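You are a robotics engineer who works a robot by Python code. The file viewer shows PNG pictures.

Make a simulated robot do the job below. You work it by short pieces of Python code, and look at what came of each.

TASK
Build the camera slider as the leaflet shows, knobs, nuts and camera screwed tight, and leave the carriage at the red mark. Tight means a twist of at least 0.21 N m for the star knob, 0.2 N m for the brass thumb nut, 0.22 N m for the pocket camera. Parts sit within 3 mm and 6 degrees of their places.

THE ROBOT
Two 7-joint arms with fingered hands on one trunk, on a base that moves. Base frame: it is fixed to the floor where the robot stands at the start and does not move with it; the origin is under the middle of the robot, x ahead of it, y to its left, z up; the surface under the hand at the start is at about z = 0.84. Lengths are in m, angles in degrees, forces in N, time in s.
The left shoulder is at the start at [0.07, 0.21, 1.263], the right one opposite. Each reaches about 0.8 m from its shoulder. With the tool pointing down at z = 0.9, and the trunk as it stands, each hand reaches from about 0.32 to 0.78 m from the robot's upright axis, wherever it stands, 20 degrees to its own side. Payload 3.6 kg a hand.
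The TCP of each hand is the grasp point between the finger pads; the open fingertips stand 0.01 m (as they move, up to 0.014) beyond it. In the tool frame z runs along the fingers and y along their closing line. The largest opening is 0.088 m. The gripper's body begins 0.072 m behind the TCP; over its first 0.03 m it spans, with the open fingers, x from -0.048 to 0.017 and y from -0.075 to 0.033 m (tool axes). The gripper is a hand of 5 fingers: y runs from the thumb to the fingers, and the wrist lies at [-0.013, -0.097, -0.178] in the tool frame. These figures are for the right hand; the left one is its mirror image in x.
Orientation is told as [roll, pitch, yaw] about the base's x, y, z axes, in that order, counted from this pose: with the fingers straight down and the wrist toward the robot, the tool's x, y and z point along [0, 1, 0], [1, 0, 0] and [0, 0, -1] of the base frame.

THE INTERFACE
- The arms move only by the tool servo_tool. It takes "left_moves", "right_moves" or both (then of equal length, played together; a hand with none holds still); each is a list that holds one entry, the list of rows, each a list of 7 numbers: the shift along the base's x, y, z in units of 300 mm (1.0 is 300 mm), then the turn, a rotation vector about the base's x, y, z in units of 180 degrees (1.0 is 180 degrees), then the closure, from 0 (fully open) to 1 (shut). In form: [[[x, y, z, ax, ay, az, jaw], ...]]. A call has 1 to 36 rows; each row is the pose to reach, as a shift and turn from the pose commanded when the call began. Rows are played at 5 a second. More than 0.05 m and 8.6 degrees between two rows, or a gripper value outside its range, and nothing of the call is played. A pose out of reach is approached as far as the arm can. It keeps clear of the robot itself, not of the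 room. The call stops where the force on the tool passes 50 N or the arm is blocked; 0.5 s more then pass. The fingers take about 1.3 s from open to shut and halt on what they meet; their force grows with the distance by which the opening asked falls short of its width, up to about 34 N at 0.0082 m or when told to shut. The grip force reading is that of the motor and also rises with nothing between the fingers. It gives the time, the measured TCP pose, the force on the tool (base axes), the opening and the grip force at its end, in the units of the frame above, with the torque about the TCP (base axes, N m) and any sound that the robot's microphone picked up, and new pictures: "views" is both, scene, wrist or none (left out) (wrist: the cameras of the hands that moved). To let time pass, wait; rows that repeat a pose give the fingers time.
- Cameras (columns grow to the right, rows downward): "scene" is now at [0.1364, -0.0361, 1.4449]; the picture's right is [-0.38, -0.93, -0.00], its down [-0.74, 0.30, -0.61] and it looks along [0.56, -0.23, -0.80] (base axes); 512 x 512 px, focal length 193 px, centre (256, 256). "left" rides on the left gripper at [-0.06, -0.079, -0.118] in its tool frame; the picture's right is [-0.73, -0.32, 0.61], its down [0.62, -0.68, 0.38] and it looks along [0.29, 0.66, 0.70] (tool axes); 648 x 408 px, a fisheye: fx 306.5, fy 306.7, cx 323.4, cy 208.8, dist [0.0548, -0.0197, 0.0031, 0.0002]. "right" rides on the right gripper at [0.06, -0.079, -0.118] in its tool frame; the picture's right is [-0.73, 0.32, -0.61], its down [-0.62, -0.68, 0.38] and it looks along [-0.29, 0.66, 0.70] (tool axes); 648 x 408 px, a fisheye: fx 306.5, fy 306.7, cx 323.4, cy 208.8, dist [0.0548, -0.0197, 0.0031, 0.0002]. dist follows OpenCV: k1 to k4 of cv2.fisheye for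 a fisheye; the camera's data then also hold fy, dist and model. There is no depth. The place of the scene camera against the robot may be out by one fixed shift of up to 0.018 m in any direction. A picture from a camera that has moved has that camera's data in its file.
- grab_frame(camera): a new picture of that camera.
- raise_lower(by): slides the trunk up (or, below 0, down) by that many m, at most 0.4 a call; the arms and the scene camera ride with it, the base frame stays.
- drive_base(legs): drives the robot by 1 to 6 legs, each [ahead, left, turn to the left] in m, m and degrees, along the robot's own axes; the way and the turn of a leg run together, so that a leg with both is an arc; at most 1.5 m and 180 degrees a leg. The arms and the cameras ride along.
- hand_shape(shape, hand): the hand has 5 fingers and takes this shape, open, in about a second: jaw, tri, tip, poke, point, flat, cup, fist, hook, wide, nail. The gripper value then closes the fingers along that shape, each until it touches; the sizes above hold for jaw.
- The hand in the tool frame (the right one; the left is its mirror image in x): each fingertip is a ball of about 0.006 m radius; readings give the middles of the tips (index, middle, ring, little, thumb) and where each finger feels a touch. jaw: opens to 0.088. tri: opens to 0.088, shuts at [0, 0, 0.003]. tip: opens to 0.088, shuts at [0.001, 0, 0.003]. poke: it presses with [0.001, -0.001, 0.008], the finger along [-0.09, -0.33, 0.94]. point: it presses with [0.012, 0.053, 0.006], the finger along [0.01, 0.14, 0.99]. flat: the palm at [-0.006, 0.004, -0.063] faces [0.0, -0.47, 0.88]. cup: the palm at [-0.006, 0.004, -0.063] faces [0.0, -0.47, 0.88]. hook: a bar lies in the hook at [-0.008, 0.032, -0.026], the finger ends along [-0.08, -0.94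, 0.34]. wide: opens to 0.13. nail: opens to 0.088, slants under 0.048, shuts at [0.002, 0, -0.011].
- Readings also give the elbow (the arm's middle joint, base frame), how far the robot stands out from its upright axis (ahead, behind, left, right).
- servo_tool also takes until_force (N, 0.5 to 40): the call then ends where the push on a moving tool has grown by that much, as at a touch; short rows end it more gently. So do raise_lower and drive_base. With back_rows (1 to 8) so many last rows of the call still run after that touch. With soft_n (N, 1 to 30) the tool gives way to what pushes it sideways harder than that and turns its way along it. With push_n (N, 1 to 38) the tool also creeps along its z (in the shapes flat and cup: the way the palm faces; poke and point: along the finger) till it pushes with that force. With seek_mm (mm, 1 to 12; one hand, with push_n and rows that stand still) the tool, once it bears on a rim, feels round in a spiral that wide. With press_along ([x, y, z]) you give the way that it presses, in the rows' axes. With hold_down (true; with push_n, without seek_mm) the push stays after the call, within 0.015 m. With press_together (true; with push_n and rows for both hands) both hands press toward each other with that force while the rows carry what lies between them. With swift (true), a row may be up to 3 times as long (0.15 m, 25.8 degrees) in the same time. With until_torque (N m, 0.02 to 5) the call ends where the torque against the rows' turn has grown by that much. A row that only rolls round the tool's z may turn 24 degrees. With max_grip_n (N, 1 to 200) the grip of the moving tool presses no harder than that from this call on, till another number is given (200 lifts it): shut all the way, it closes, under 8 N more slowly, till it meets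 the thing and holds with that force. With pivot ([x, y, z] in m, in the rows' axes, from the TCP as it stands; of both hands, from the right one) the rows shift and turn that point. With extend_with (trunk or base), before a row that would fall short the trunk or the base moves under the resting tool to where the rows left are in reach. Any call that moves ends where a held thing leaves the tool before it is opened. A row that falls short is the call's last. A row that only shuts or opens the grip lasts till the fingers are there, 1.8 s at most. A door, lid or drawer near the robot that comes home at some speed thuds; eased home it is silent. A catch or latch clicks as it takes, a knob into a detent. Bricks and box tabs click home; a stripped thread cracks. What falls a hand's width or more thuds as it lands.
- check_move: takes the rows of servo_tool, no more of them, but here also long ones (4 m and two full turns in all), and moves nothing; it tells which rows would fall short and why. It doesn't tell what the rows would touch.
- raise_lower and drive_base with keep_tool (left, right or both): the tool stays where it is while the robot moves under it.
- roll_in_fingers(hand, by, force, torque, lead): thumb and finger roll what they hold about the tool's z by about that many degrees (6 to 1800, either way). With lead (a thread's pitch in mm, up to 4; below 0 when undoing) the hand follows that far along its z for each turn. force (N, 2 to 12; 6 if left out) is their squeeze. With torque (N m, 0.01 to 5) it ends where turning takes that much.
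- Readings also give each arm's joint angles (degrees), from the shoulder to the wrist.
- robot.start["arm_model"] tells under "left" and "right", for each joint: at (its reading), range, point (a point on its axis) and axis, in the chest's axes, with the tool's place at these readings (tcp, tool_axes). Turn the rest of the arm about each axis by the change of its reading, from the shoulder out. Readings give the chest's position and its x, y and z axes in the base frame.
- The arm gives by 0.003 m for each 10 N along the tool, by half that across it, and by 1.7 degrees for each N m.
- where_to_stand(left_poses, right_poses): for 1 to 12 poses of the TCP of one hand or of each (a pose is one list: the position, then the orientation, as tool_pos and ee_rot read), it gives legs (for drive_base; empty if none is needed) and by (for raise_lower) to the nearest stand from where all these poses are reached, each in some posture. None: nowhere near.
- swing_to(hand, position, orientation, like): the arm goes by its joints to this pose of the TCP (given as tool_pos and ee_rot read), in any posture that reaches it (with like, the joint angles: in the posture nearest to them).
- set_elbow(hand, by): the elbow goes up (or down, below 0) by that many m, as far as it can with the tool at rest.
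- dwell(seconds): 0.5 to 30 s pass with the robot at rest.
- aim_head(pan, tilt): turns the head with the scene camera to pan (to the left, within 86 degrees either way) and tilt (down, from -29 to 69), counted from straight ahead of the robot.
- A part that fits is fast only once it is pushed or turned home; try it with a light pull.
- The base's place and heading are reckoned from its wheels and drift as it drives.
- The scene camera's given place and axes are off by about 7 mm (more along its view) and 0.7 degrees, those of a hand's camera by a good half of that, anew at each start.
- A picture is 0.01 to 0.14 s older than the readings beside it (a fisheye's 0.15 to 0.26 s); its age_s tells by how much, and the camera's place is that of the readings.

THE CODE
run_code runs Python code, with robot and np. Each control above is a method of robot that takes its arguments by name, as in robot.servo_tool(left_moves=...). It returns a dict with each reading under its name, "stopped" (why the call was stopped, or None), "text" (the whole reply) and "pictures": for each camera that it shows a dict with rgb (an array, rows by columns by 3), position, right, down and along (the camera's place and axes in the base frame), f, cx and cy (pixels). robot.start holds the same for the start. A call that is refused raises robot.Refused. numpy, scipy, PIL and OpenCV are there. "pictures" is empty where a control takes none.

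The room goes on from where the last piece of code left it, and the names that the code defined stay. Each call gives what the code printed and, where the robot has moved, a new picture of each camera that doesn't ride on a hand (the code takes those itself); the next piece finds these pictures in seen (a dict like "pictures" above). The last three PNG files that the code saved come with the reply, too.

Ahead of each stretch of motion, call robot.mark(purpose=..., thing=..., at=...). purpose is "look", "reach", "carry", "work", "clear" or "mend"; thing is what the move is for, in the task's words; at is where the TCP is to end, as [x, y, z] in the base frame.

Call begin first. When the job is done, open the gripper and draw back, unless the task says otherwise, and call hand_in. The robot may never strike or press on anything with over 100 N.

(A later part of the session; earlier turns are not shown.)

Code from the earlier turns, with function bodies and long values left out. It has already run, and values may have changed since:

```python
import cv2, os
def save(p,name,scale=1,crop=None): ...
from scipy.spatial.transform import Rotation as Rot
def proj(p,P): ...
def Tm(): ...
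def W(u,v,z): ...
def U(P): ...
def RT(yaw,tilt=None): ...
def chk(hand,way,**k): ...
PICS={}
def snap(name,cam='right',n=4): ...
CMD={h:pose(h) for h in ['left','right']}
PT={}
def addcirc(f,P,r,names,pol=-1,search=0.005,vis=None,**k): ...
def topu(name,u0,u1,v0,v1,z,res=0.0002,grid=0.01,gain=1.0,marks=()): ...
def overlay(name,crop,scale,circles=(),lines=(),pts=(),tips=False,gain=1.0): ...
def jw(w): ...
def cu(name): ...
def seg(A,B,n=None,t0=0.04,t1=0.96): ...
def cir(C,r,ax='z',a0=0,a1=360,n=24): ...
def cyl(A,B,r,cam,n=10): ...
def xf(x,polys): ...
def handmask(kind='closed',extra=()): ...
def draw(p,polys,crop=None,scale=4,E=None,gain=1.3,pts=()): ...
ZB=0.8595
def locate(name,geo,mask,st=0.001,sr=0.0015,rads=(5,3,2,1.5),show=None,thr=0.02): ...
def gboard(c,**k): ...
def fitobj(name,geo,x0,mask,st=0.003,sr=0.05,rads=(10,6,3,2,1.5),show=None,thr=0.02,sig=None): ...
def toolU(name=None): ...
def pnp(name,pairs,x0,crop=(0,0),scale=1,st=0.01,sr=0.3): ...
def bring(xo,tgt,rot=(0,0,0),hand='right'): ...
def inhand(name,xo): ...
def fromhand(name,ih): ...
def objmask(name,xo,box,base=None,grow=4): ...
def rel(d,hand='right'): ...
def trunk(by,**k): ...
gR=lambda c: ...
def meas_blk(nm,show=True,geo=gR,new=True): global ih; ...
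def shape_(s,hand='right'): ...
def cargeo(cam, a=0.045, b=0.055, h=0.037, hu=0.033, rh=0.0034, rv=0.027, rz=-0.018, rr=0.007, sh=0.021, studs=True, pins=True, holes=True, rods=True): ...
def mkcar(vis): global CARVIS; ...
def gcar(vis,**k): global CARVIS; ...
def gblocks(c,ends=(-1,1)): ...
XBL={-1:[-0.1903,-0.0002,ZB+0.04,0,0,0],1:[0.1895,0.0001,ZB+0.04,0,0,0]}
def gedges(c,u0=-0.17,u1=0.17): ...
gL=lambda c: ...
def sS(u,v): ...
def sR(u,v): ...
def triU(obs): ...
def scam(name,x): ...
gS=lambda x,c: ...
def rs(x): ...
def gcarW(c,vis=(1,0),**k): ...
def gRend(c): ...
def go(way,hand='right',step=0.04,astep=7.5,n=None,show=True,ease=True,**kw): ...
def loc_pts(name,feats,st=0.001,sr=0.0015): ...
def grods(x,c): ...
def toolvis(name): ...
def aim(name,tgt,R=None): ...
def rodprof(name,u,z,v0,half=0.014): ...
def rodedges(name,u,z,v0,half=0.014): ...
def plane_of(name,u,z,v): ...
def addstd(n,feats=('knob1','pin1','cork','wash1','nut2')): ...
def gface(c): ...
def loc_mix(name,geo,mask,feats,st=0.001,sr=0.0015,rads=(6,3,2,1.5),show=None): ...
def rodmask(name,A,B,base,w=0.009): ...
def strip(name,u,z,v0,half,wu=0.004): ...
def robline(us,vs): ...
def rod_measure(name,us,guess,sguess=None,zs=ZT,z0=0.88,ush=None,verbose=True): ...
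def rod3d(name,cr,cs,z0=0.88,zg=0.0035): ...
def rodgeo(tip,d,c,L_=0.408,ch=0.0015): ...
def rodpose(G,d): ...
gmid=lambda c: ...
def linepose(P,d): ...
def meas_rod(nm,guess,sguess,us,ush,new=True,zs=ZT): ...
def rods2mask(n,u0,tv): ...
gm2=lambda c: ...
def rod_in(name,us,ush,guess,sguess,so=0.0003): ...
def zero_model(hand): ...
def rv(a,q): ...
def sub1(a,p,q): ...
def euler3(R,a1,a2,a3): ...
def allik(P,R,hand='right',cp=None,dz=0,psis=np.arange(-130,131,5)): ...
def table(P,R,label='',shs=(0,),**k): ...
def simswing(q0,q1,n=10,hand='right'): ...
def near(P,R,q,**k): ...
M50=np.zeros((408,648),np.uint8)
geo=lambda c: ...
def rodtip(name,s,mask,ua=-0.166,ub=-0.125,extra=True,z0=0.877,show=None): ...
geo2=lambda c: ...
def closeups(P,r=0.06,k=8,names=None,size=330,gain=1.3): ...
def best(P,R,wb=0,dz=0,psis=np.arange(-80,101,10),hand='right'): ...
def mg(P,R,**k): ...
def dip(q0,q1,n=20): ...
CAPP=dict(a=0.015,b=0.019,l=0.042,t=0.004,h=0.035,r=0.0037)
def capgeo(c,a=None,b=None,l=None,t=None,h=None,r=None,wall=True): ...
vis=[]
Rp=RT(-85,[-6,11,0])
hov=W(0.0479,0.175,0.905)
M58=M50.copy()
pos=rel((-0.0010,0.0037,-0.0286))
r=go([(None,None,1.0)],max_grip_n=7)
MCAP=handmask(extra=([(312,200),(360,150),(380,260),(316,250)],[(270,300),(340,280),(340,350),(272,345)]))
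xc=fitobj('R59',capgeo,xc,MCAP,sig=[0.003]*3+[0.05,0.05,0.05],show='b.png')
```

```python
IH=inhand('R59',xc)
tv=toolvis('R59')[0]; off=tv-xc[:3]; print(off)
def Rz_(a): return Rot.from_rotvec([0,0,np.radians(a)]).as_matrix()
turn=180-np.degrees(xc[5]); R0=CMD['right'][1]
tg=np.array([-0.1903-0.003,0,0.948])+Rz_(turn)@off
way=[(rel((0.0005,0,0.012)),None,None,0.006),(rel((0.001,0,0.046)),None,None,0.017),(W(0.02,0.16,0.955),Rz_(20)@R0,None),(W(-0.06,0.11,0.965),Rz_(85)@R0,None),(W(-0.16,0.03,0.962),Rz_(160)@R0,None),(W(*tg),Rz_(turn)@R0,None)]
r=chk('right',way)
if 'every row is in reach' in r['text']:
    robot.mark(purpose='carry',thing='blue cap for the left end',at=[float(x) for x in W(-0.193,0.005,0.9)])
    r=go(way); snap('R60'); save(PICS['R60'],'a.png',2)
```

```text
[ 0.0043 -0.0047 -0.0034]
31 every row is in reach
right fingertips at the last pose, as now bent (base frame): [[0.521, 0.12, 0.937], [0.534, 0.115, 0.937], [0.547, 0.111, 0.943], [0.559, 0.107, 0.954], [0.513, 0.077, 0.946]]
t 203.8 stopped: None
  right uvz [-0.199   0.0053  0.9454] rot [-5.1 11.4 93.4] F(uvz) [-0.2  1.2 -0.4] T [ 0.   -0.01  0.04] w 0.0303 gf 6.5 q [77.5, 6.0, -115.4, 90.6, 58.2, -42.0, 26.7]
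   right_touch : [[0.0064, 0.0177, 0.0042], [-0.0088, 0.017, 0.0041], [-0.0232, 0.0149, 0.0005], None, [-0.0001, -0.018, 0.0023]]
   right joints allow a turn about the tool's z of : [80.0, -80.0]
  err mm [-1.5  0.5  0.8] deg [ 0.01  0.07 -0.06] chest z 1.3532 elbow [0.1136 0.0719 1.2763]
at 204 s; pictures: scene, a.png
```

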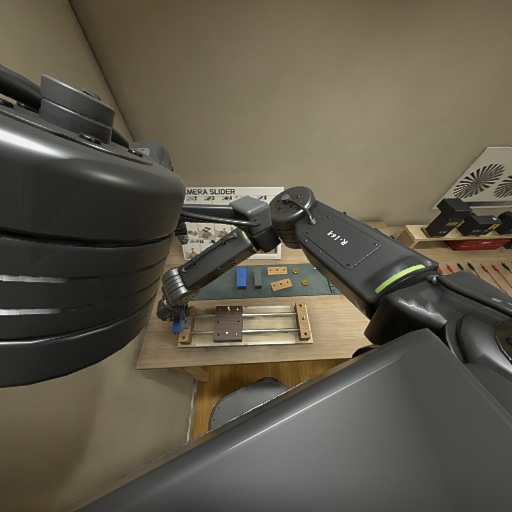

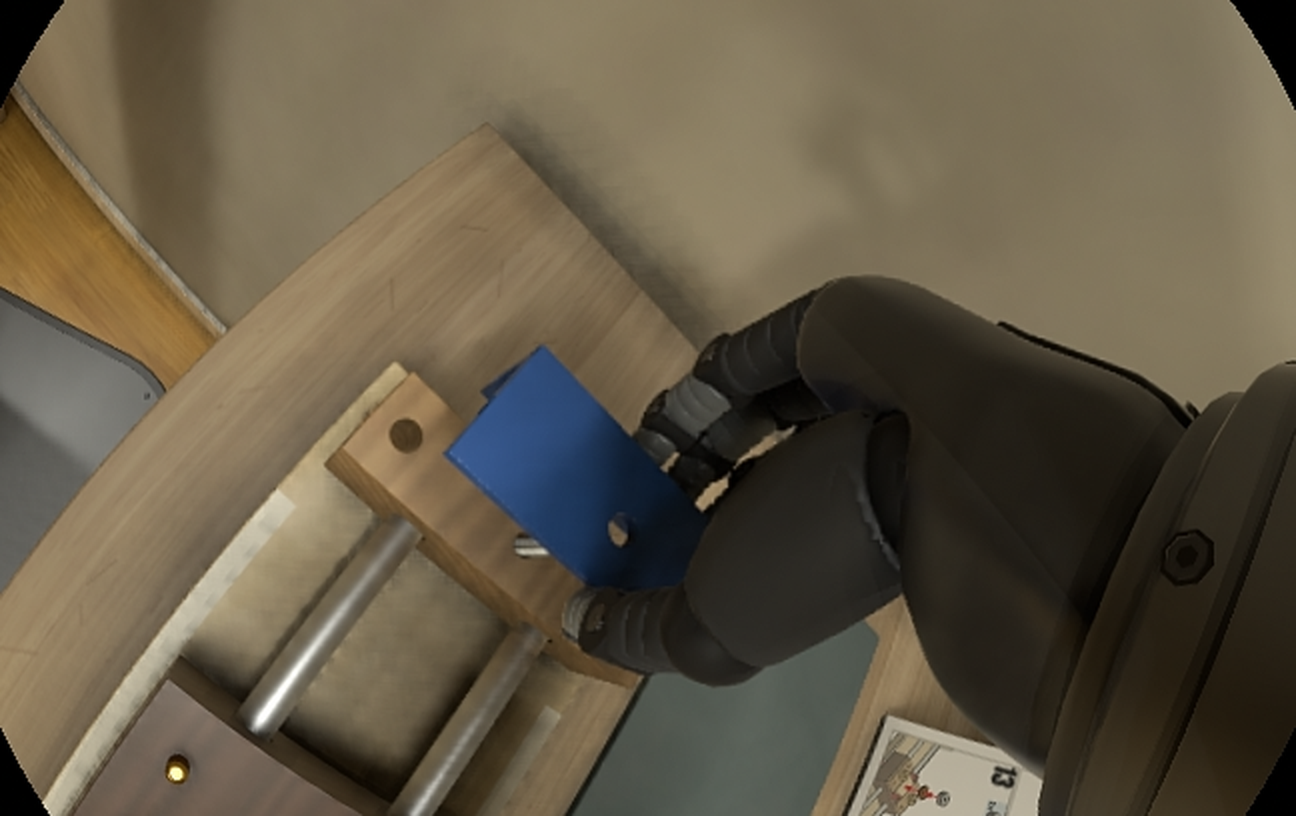

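```python
print(U(PT['sL']),U(PT['sR']))
def grods(c,u0,u1,n=16): return cyl((u0,-0.027,0.879),(u1,-0.027,0.879),0.006,c,n)+cyl((u0,0.027,0.879),(u1,0.027,0.879),0.006,c,n)
def gblk(c,e):
    g=[seg((-0.015,-0.058,0),(0.015,-0.058,0),8),seg((-0.015,0.058,0),(0.015,0.058,0),8),seg((-0.015,-0.058,0),(-0.015,0.058,0),24),seg((0.015,-0.058,0),(0.015,0.058,0),24),cir((0,-0.047,0),0.0046),cir((0,0.047,0),0.0046)]
    s=1 if c[0]>e*0.19+0.025 else (-1 if c[0]<e*0.19-0.025 else 0)
    if s: g+=[seg((s*0.015,-0.058,-0.04),(s*0.015,-0.036,-0.04),8),seg((s*0.015,0.036,-0.04),(s*0.015,0.058,-0.04),8),seg((s*0.015,-0.016,-0.04),(s*0.015,0.016,-0.04),8)]
    return xf(np.array(XBL[e]),g)
xp=fromhand('R60',IH); print(xp)
M=objmask('R60',xp,([-0.015,0.0195],[-0.042,0.042],[0,-0.004]),MCAP,4)
M=objmask('R60',xp,([0.015,0.0195],[-0.042,0.042],[0,-0.035]),M,4)
geoL=lambda c:gblk(c,-1)+gedges(c,-0.215,-0.11)[:1]+gedges(c,-0.215,-0.11)[2:5]+[seg((-0.2197,-0.0645,ZB),(-0.2197,-0.05,ZB),4)]
E=locate('R60',geoL,M,st=0.002,sr=0.003,rads=(8,5,3,2,1.5),show='a.png')
xc=fitobj('R60',capgeo,fromhand('R60',IH),MCAP,sig=[0.001]*3+[0.02,0.02,0.02],show='b.png')
print((Rot.from_rotvec(xc[3:6])*Rot.from_rotvec([0,0,np.pi]).inv()).as_rotvec(degrees=True), fromhand('R60',IH))
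p=cu('R60'); save(draw(p,cyl((-0.19,0,0.9),(-0.19,0,0.917),0.003,p['position'])+[cir((-0.19,0,0.8995),0.00375)],crop=(240,250,300,300),scale=14),'c.png')
```

```text
[-0.1894  0.0005  0.9178] [ 0.1897 -0.0004  0.9176]
[-0.1949 -0.0006  0.9491 -0.0164  0.0101  3.1366]
fit n 213 med|e| 0.21 inl 0.92
 cam corr mm [ 0.51  0.91 -2.74] deg [-0.18 -0.08 -0.33] sd [0.4  0.35 0.23]
fit n 47 med|e| 0.25 inl 0.83
 obj mm [-193.44   -0.81  946.48] deg [ -0.38   0.75 180.36] sd [0.19 0.13 0.36] [0.8  0.85 0.28]
[-0.4745 -0.2413  0.364 ] [-0.1939  0.0002  0.9461 -0.0185  0.0151  3.1309]
at 204 s; pictures: a.png, b.png, c.png
```

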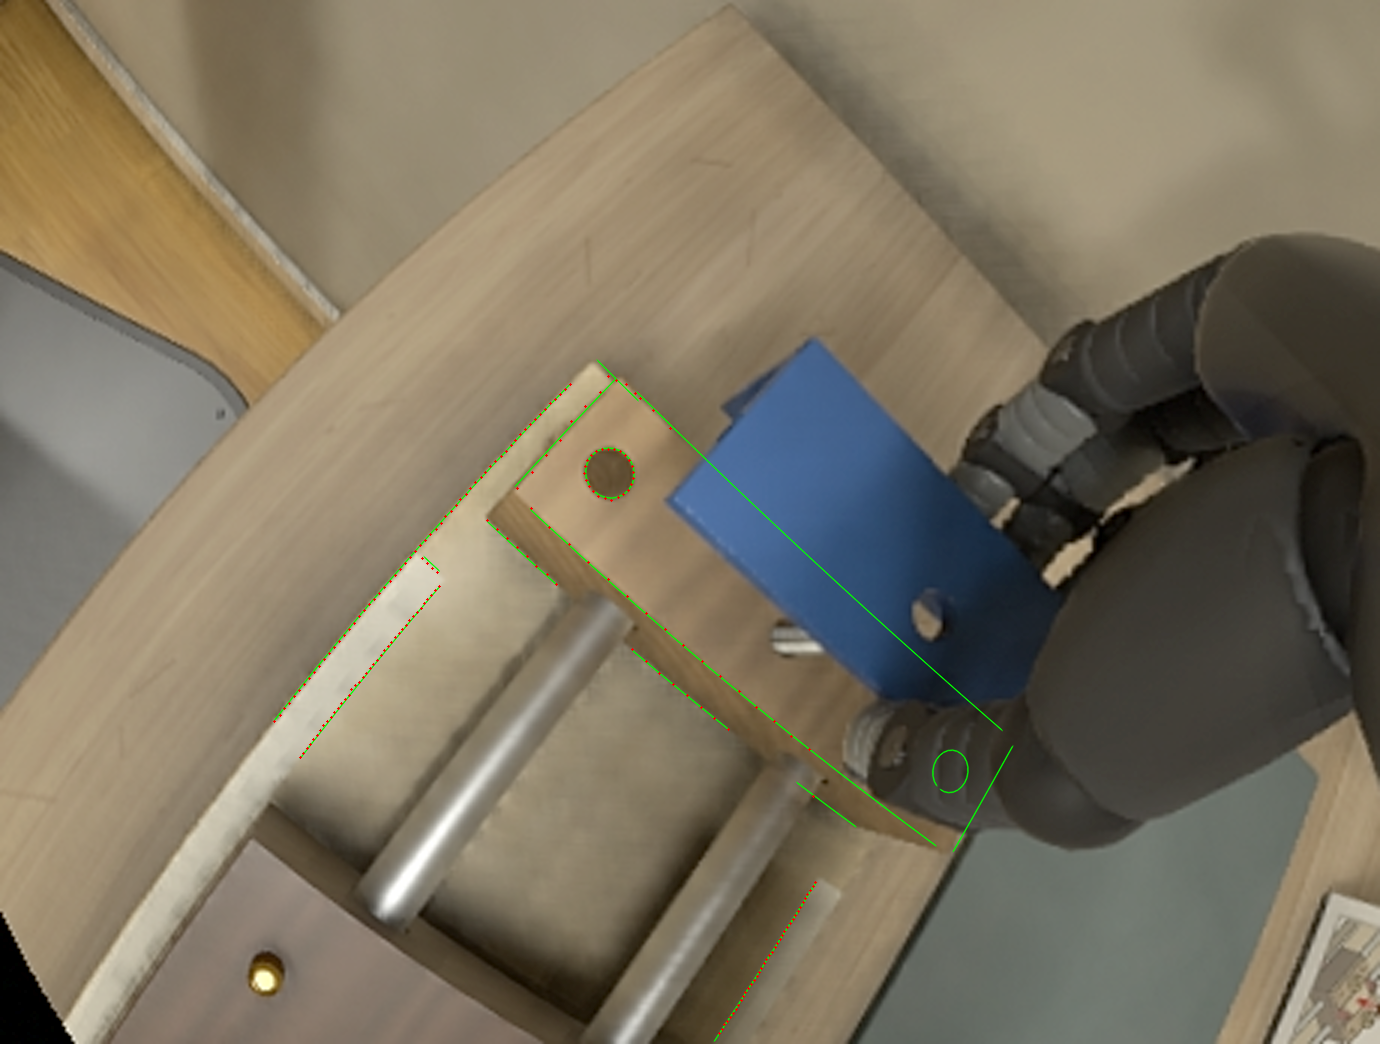

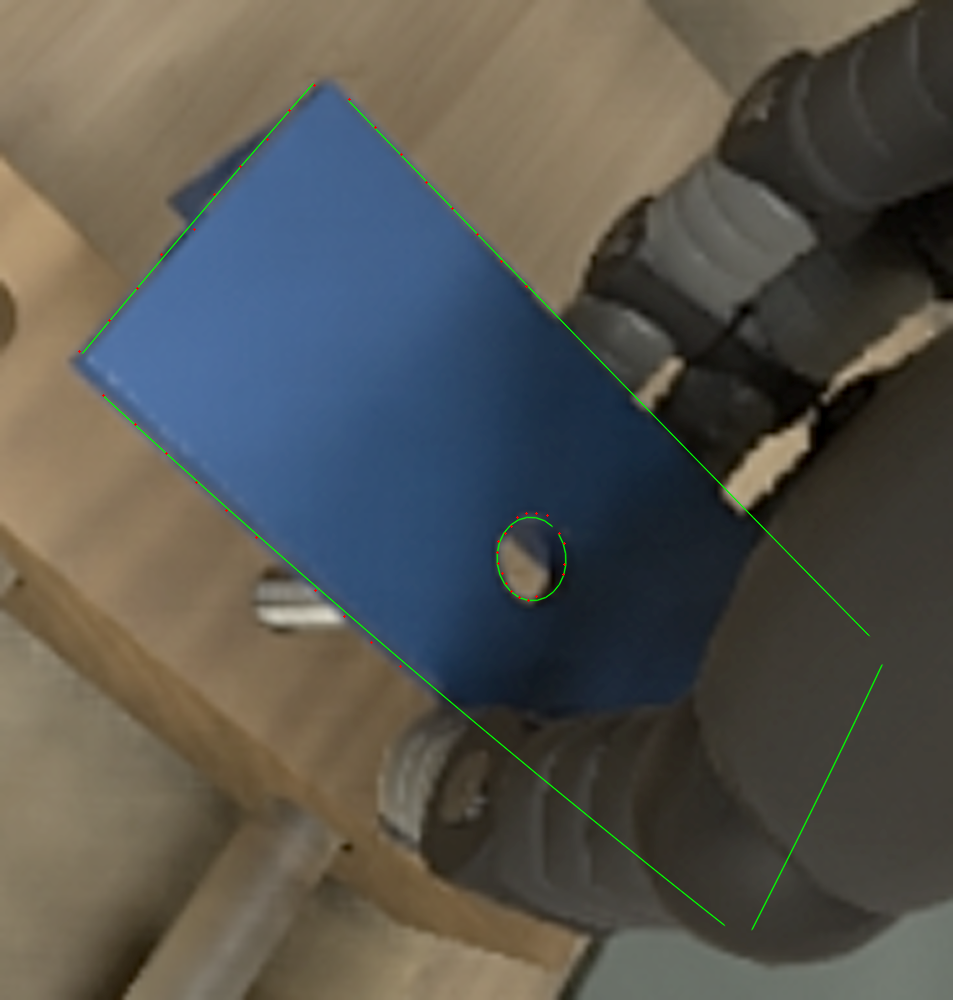

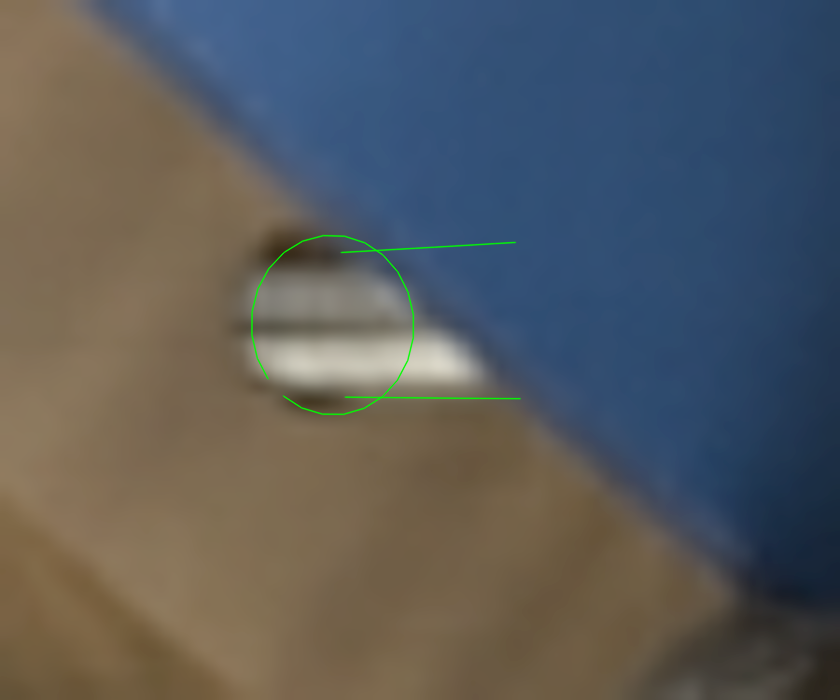

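```python
xm=xc.copy(); xm[:3]=(xc[:3]+fromhand('R60',IH)[:3])/2
A=bring(xm,(-0.1925,-0.0001,0.931),(0,0,180)); B=bring(xm,(-0.1902,-0.0001,0.924),(0,0,180)); C=bring(xm,(-0.1902,-0.0001,0.9025),(0,0,180))
r=go([(A[0],A[1],None,0.008),(B[0],B[1],None,0.004)])
snap('R61')
r=go([(C[0],C[1],None,0.003)],until_force=3)
robot.dwell(seconds=0.5); snap('R62')
save(np.hstack([draw(cu(n),[np.zeros((2,3))],crop=(190,150,390,350),scale=4) for n in('R61','R62')]),'a.png')
```

```text
t 205.3 stopped: None
  right uvz [-0.1948  0.0053  0.9224] rot [-5.7 11.1 93.2] F(uvz) [-0.7 -0.2 -1.4] T [0.   0.   0.02] w 0.0303 gf 7.1 q [74.5, 6.1, -116.3, 88.6, 54.5, -40.5, 27.4]
   right_touch : [[0.0049, 0.0178, 0.0048], [-0.009, 0.017, 0.0045], [-0.0227, 0.0147, 0.0], None, [0.0004, -0.0181, 0.0019]]
   right joints allow a turn about the tool's z of : [80.0, -80.0]
  err mm [-0.7  0.2  0.1] deg [0.11 0.16 0.22] chest z 1.3532 elbow [0.117  0.0659 1.2546]
t 207.3 stopped: None
  right uvz [-0.196   0.0047  0.9017] rot [-5.6 11.1 93.2] F(uvz) [ 0.6 -0.3  1.5] T [-0.    0.03  0.01] w 0.0301 gf 7.2 q [71.7, 5.1, -117.0, 85.0, 53.3, -38.8, 26.4]
   right_touch : [[0.0052, 0.0177, 0.0044], [-0.009, 0.0162, 0.004], [-0.0217, 0.0151, 0.0007], None, [0.0004, -0.0183, 0.002]]
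   right joints allow a turn about the tool's z of : [80.0, -10.0]
  err mm [-2.  -0.3  0.9] deg [0.01 0.15 0.2 ] chest z 1.3532 elbow [0.1134 0.0573 1.2452]
at 208 s; pictures: scene, a.png
```

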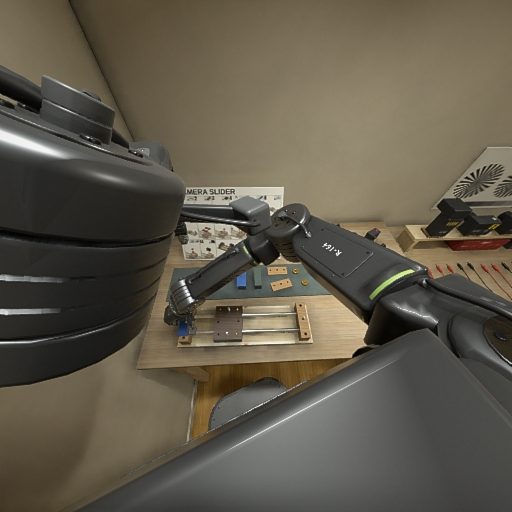

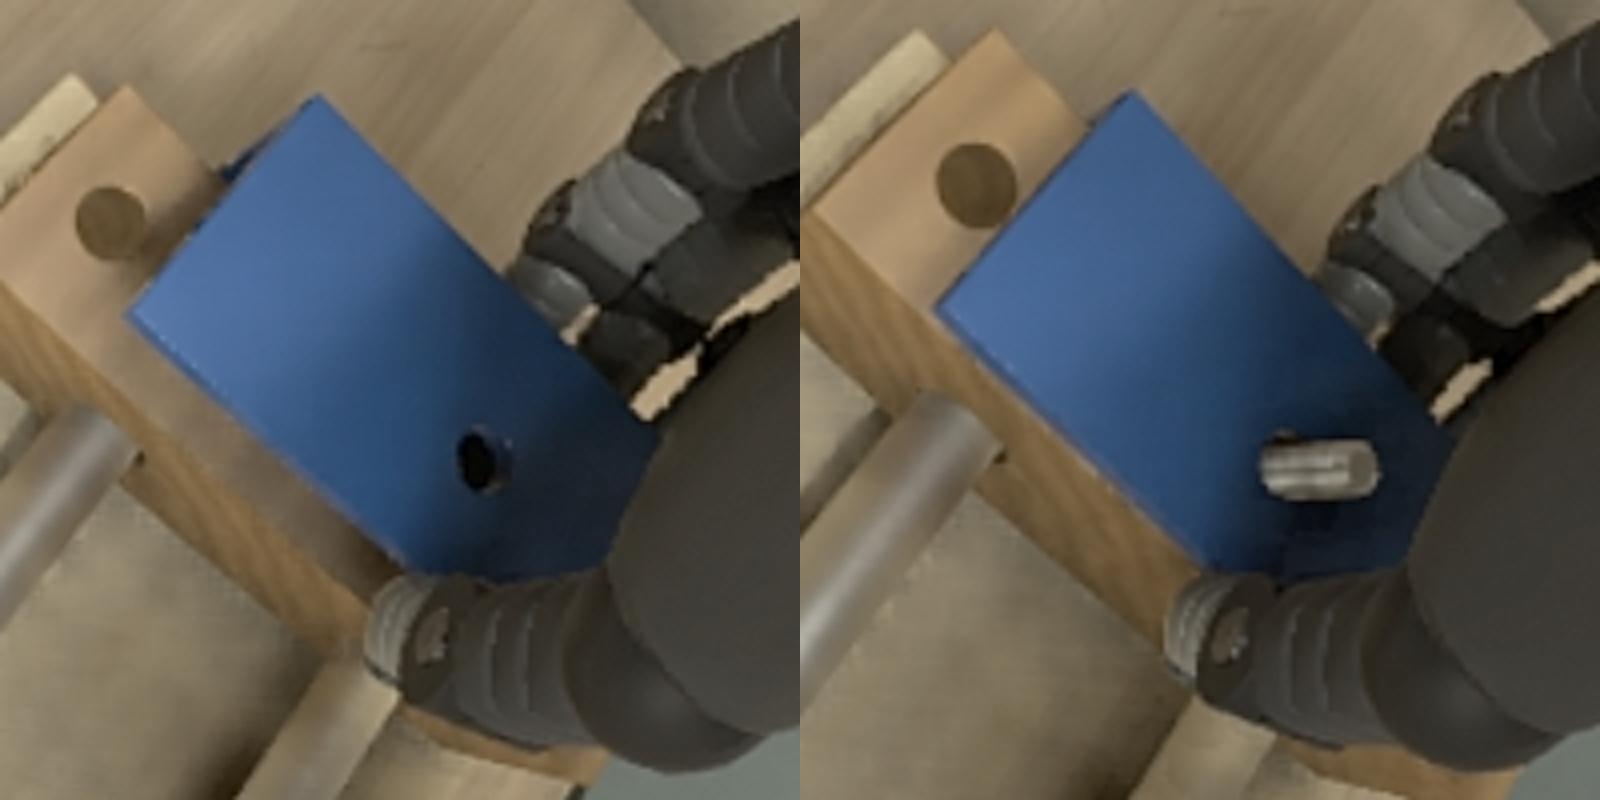

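```python
up=rel((0,0,0.042))
robot.mark(purpose='clear',thing='blue cap for the left end',at=[float(x) for x in up])
r=go([(None,None,jw(0.047))],show=False)
Rp=RT(95,[-6,6,0]); hov=W(-0.0175,0.186,0.908)
way=[(rel((0,0,0.015)),None,None,0.015),(up,None,None,0.03),(W(-0.05,0.16,0.945),Rp,None),(hov,Rp,None,0.03)]
robot.mark(purpose='reach',thing='blue cap for the right end',at=[float(x) for x in W(-0.0175,0.186,0.88)])
r=go(way); snap('R63')
xc=fitobj('R63',capgeo,np.r_[U(PT['cap1']),0,0,0.015],M58,sig=[0.003]*3+[0.004,0.004,0.02],show='b.png')
save(overlay('R63',(100,100,500,408),3,tips=True,gain=1.3),'a.png'); print(toolvis('R63')[0],toolU('R63')[0])
```

```text
t 212.5 stopped: None
  right uvz [-0.0164  0.187   0.9068] rot [ 5.5 -6.5 94.7] F(uvz) [ 0.1 -0.9  0.5] T [-0.03 -0.06 -0.02] w 0.0496 gf 0.0 q [59.4, 37.5, -93.0, 67.6, 125.2, -39.4, -72.1]
   right joints allow a turn about the tool's z of : [20.0, -40.0]
  err mm [ 1.1  1.  -1.2] deg [-0.02  0.01 -0.03] chest z 1.3544 elbow [0.2883 0.0546 1.2184]
fit n 66 med|e| 0.14 inl 0.98
 obj mm [-19.01 179.14 880.09] deg [-0.06  0.2   1.01] sd [0.26 0.08 0.37] [0.22 0.2  0.23]
[-0.0179  0.1841  0.9081] [-0.0164  0.187   0.9068]
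at 213 s; pictures: scene, b.png, a.png
```

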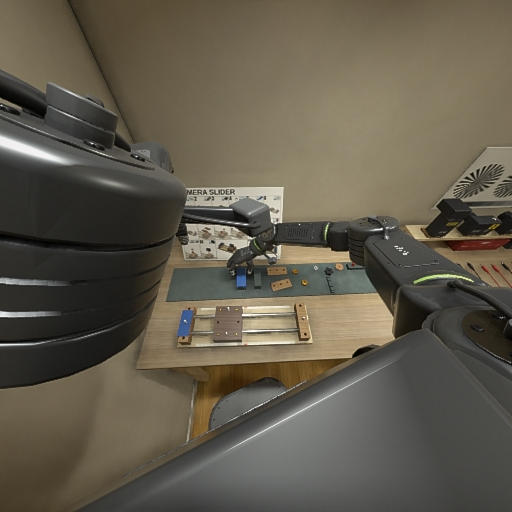

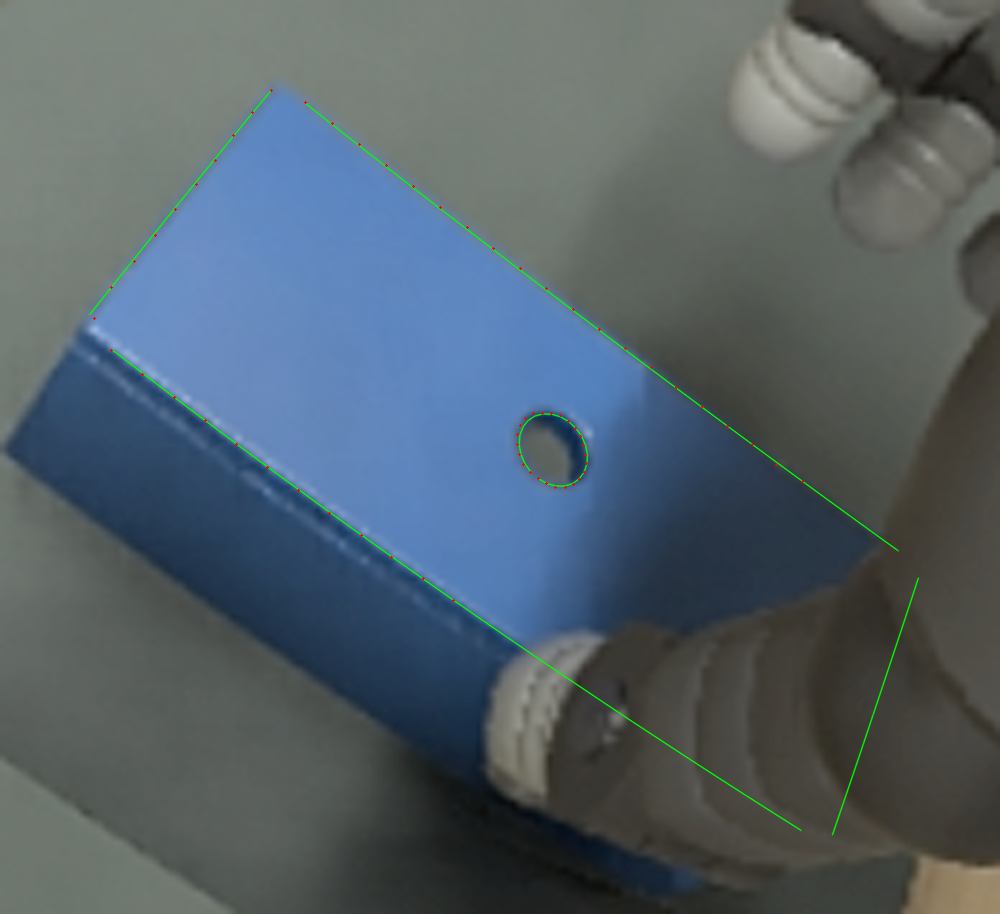

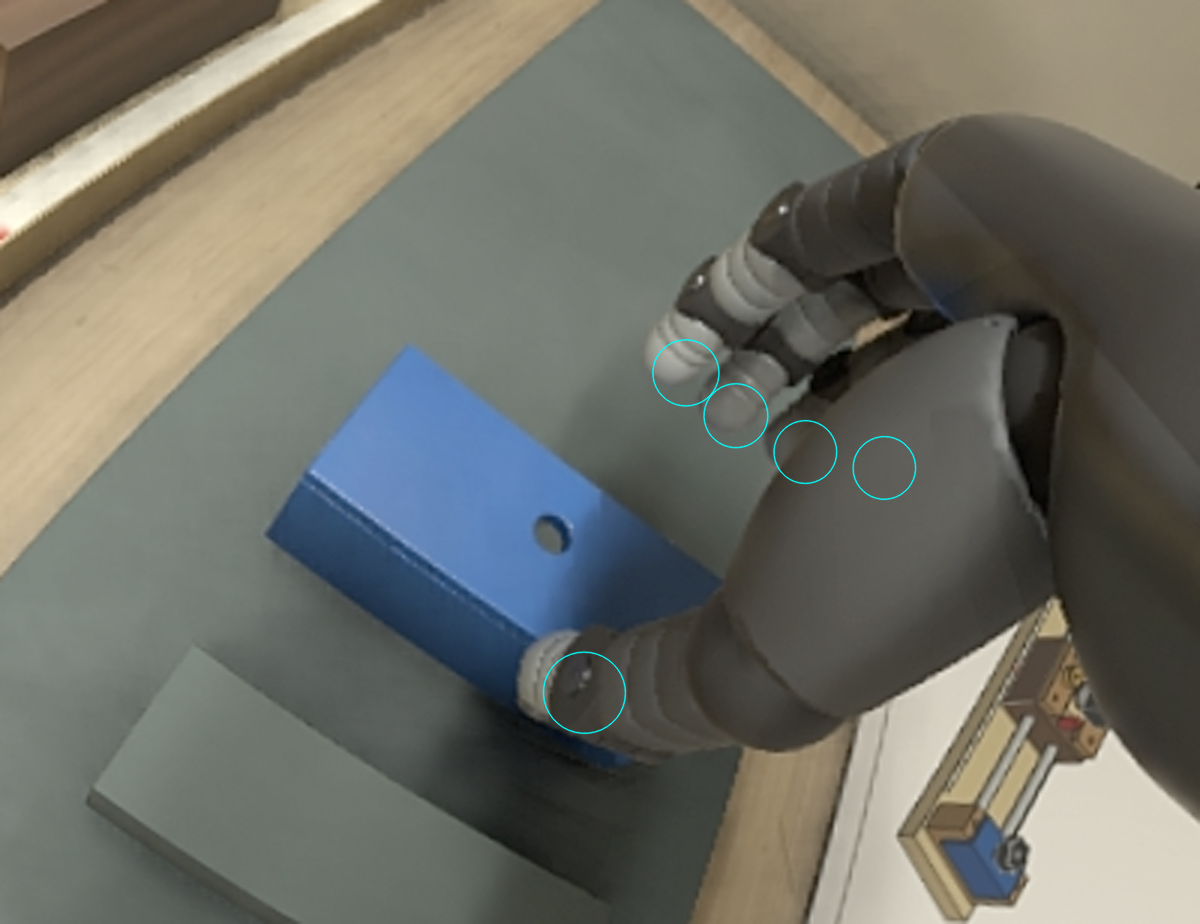

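```python
pos=rel((0.0004,0.001,-0.0286))
r=go([(pos+[0,0,0.014],None,None,0.015),(pos,None,None,0.008)])
r=go([(None,None,1.0)],max_grip_n=7)
robot.dwell(seconds=0.5)
snap('R64'); print(r['right_fingertips'])
xc=fitobj('R64',capgeo,xc,MCAP,sig=[0.003]*3+[0.03,0.03,0.05],show='b.png')
print(toolvis('R64')[0],toolU('R64')[0])
IH=inhand('R64',xc); off=toolvis('R64')[0]-xc[:3]; print(off)
```

```text
t 213.7 stopped: None
  right uvz [-0.0175  0.1869  0.8791] rot [ 5.5 -6.5 94.7] F(uvz) [ 1.2 -0.8  0.1] T [-0.01  0.01 -0.03] w 0.0496 gf 0.0 q [55.5, 33.9, -90.3, 60.5, 126.2, -40.6, -77.4]
   right joints allow a turn about the tool's z of : [20.0, -40.0]
  err mm [-0.4 -0.1 -0.3] deg [-0.02  0.01 -0.03] chest z 1.3544 elbow [0.2695 0.0484 1.1989]
t 215.1 stopped: None
  right uvz [-0.0173  0.1871  0.879 ] rot [ 5.5 -6.5 94.7] F(uvz) [ 0.3 -0.1 -0.6] T [-0.01  0.01  0.02] w 0.0296 gf 7.1 q [55.5, 33.9, -90.3, 60.6, 126.2, -40.5, -77.3]
   left_mean force : [-0.02, 0.08, 0.15]
   right_mean force : [-0.05, 0.13, 0.41]
   right_touch : [[0.0059, 0.0174, 0.0026], [-0.0091, 0.0142, 0.0024], [-0.0233, 0.0139, -0.0008], None, [0.0, -0.0185, 0.0036]]
   right joints allow a turn about the tool's z of : [20.0, -40.0]
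  err mm [-0.2  0.1 -0.4] deg [-0.02  0.01 -0.03] chest z 1.3544 elbow [0.2695 0.0484 1.1989]
[[0.0047, 0.0209, 0.0022], [-0.0081, 0.0193, 0.0036], [-0.0238, 0.0179, 0.0007], [-0.036, 0.0172, -0.009], [0.0013, -0.0229, 0.0035]]
fit n 59 med|e| 0.07 inl 1.00
 obj mm [-18.35 181.08 879.3 ] deg [-0.82  1.22 -0.86] sd [0.26 0.06 0.31] [0.52 0.35 0.4 ]
[-0.0186  0.1867  0.8798] [-0.0173  0.1871  0.879 ]
[-0.0002  0.0056  0.0005]
at 216 s; pictures: scene, b.png
```

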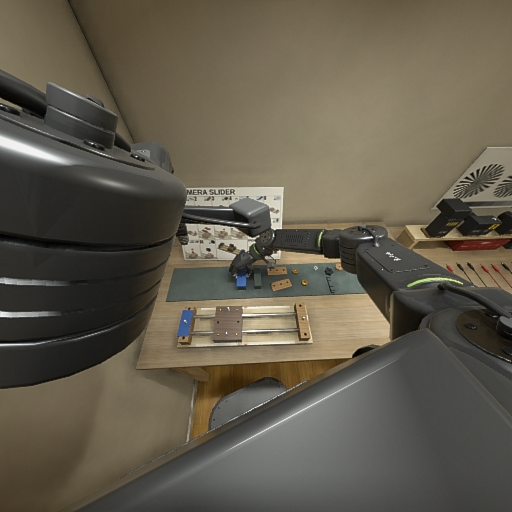

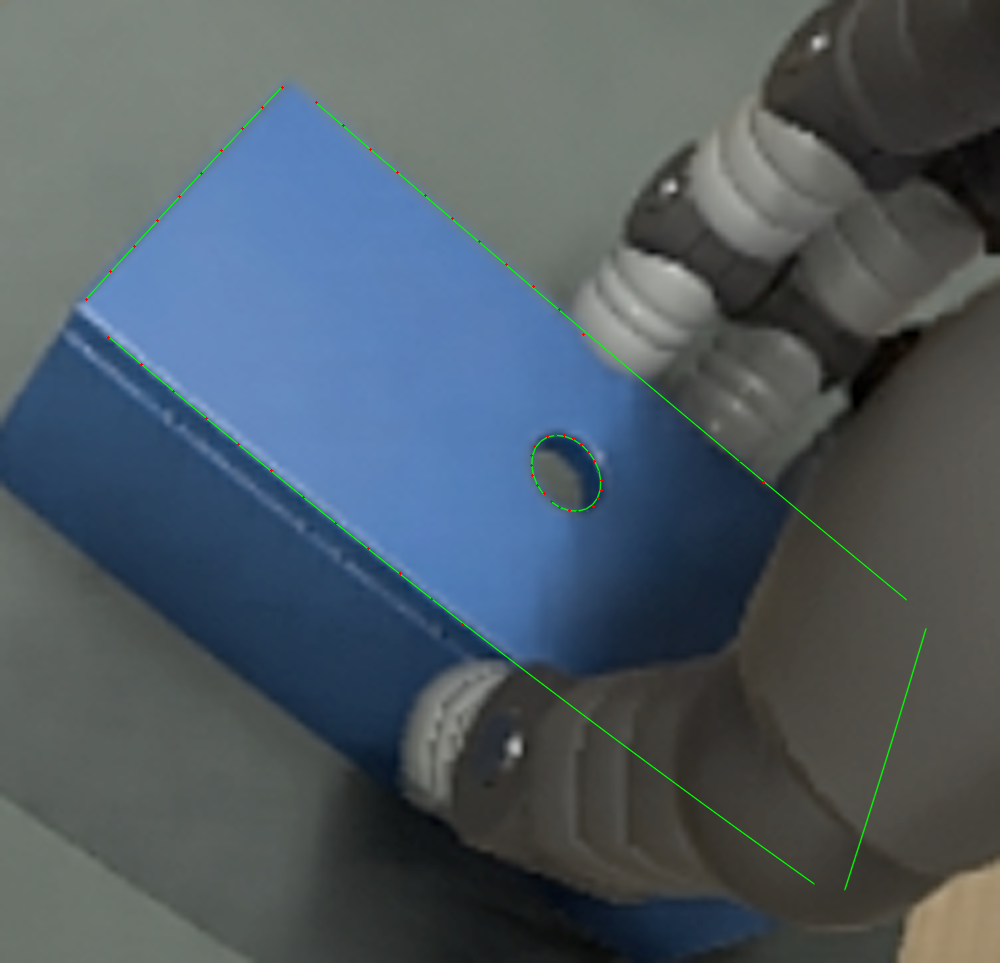

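```python
B=bring(xc,(0.1925,0.0,0.946),(0,0,0))
way=[(rel((0.0008,0,0.012)),None,None,0.006),(rel((0.002,0,0.048)),None,None,0.018),(W(0.08,0.14,0.955),B[1],None),(W(0.175,0.05,0.96),None,None),(B[0],None,None)]
r=chk('right',way)
if 'every row is in reach' in r['text']:
    robot.mark(purpose='carry',thing='blue cap for the right end',at=[float(x) for x in W(0.19,0.005,0.904)])
    r=go(way); snap('R65'); save(PICS['R65'],'a.png',2)
```

```text
15 every row is in reach
right fingertips at the last pose, as now bent (base frame): [[0.383, -0.247, 0.946], [0.396, -0.252, 0.944], [0.409, -0.257, 0.946], [0.422, -0.263, 0.955], [0.375, -0.291, 0.941]]
t 219.4 stopped: None
  right uvz [0.1931 0.0073 0.947 ] rot [ 5.1 -5.4 95.5] F(uvz) [-0.3  0.3 -1.6] T [ 0.   -0.01  0.  ] w 0.0293 gf 6.9 q [49.1, 85.2, -98.9, 117.5, 121.3, -26.6, -81.4]
   right_touch : [[0.005, 0.0159, 0.0034], [-0.0095, 0.0153, 0.0028], [-0.0224, 0.0134, 0.0003], None, [0.0004, -0.0194, 0.0032]]
   right joints allow a turn about the tool's z of : [10.0, -190.0]
  err mm [-0.6  1.3  0.8] deg [-0.35  0.16 -0.13] chest z 1.352 elbow [ 0.4832 -0.0698  1.3122]
at 219 s; pictures: scene, a.png
```

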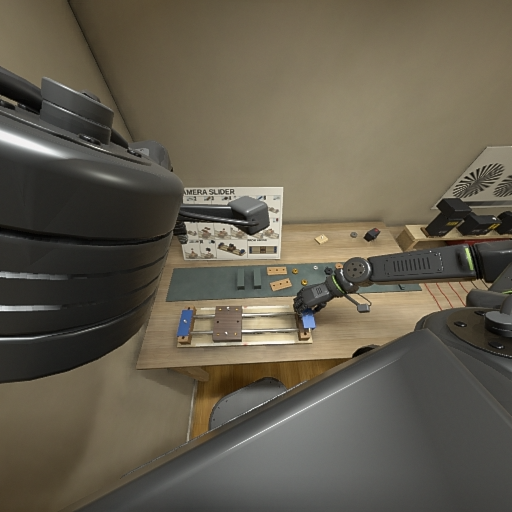

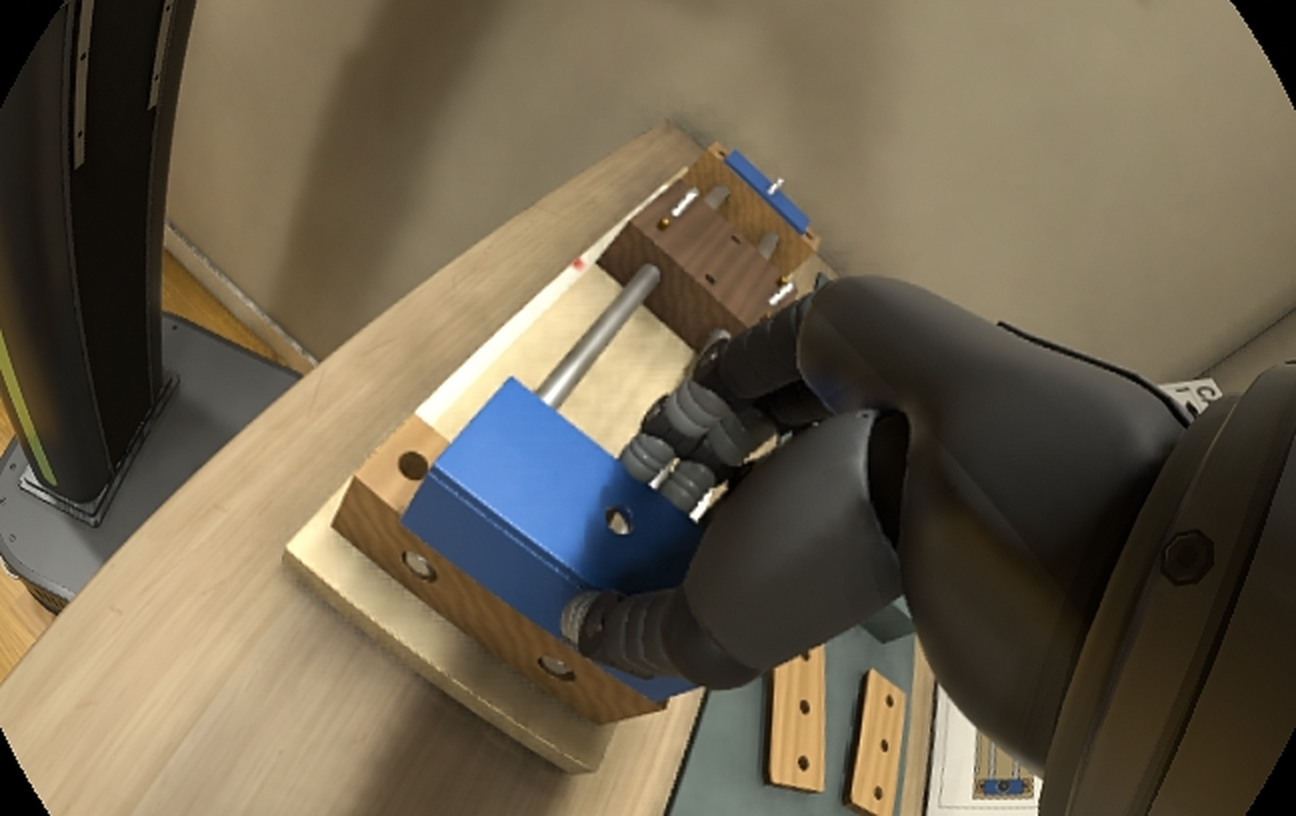

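```python
xp=fromhand('R65',IH); print(xp)
M=objmask('R65',xp,([-0.015,0.0195],[-0.042,0.042],[0,-0.004]),MCAP,3)
M=objmask('R65',xp,([0.015,0.0195],[-0.042,0.042],[0,-0.035]),M,3)
geoR=lambda c:gblk(c,1)[:6]+gface(c)[:5]+gedges(c,0.02,0.215)[:1]+gedges(c,0.02,0.215)[2:3]
E=locate('R65',geoR,M,st=0.002,sr=0.003,rads=(8,5,3,2,1.5),show='a.png')
capgeo2=lambda c:capgeo(c)+[seg((0.0195,-0.042,-CAPP['h']),(0.0195,0.0,-CAPP['h']),12),seg((0.0195,-0.042,0),(0.0195,-0.042,-CAPP['h']),10)]
xc=fitobj('R65',capgeo2,fromhand('R65',IH),MCAP,sig=[0.001]*3+[0.02,0.02,0.02],show='b.png',rads=(4,3,2,1.5)); print(fromhand('R65',IH))
p=cu('R65'); ims=[]
for s in(-1,1):
    c=proj(p,np.array([0.2045,s*0.027,0.8795])).round().astype(int)
    ims.append(np.hstack([draw(p,[cir((u,s*0.027,0.879),0.0043,'u'),cir((0.2045,s*0.027,0.8795),0.0066,'u')],crop=(c[0]-16,c[1]-16,c[0]+16,c[1]+16),scale=10) for u in(0.2045,0.2035,0.2025,0.2015)]))
save(np.vstack(ims),'c.png')
```

```text
[ 0.1932  0.0003  0.946  -0.0041  0.0059 -0.0033]
fit n 212 med|e| 0.14 inl 0.90
 cam corr mm [ 0.26  0.98 -0.11] deg [-0.07  0.01 -0.13] sd [0.42 0.32 0.3 ]
fit n 74 med|e| 0.19 inl 0.91
 obj mm [192.45   1.61 944.02] deg [1.9  2.29 0.05] sd [0.23 0.07 0.29] [0.34 0.19 0.28]
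[ 0.1935  0.0013  0.9459 -0.0052  0.0062 -0.0055]
at 219 s; pictures: a.png, b.png, c.png
```

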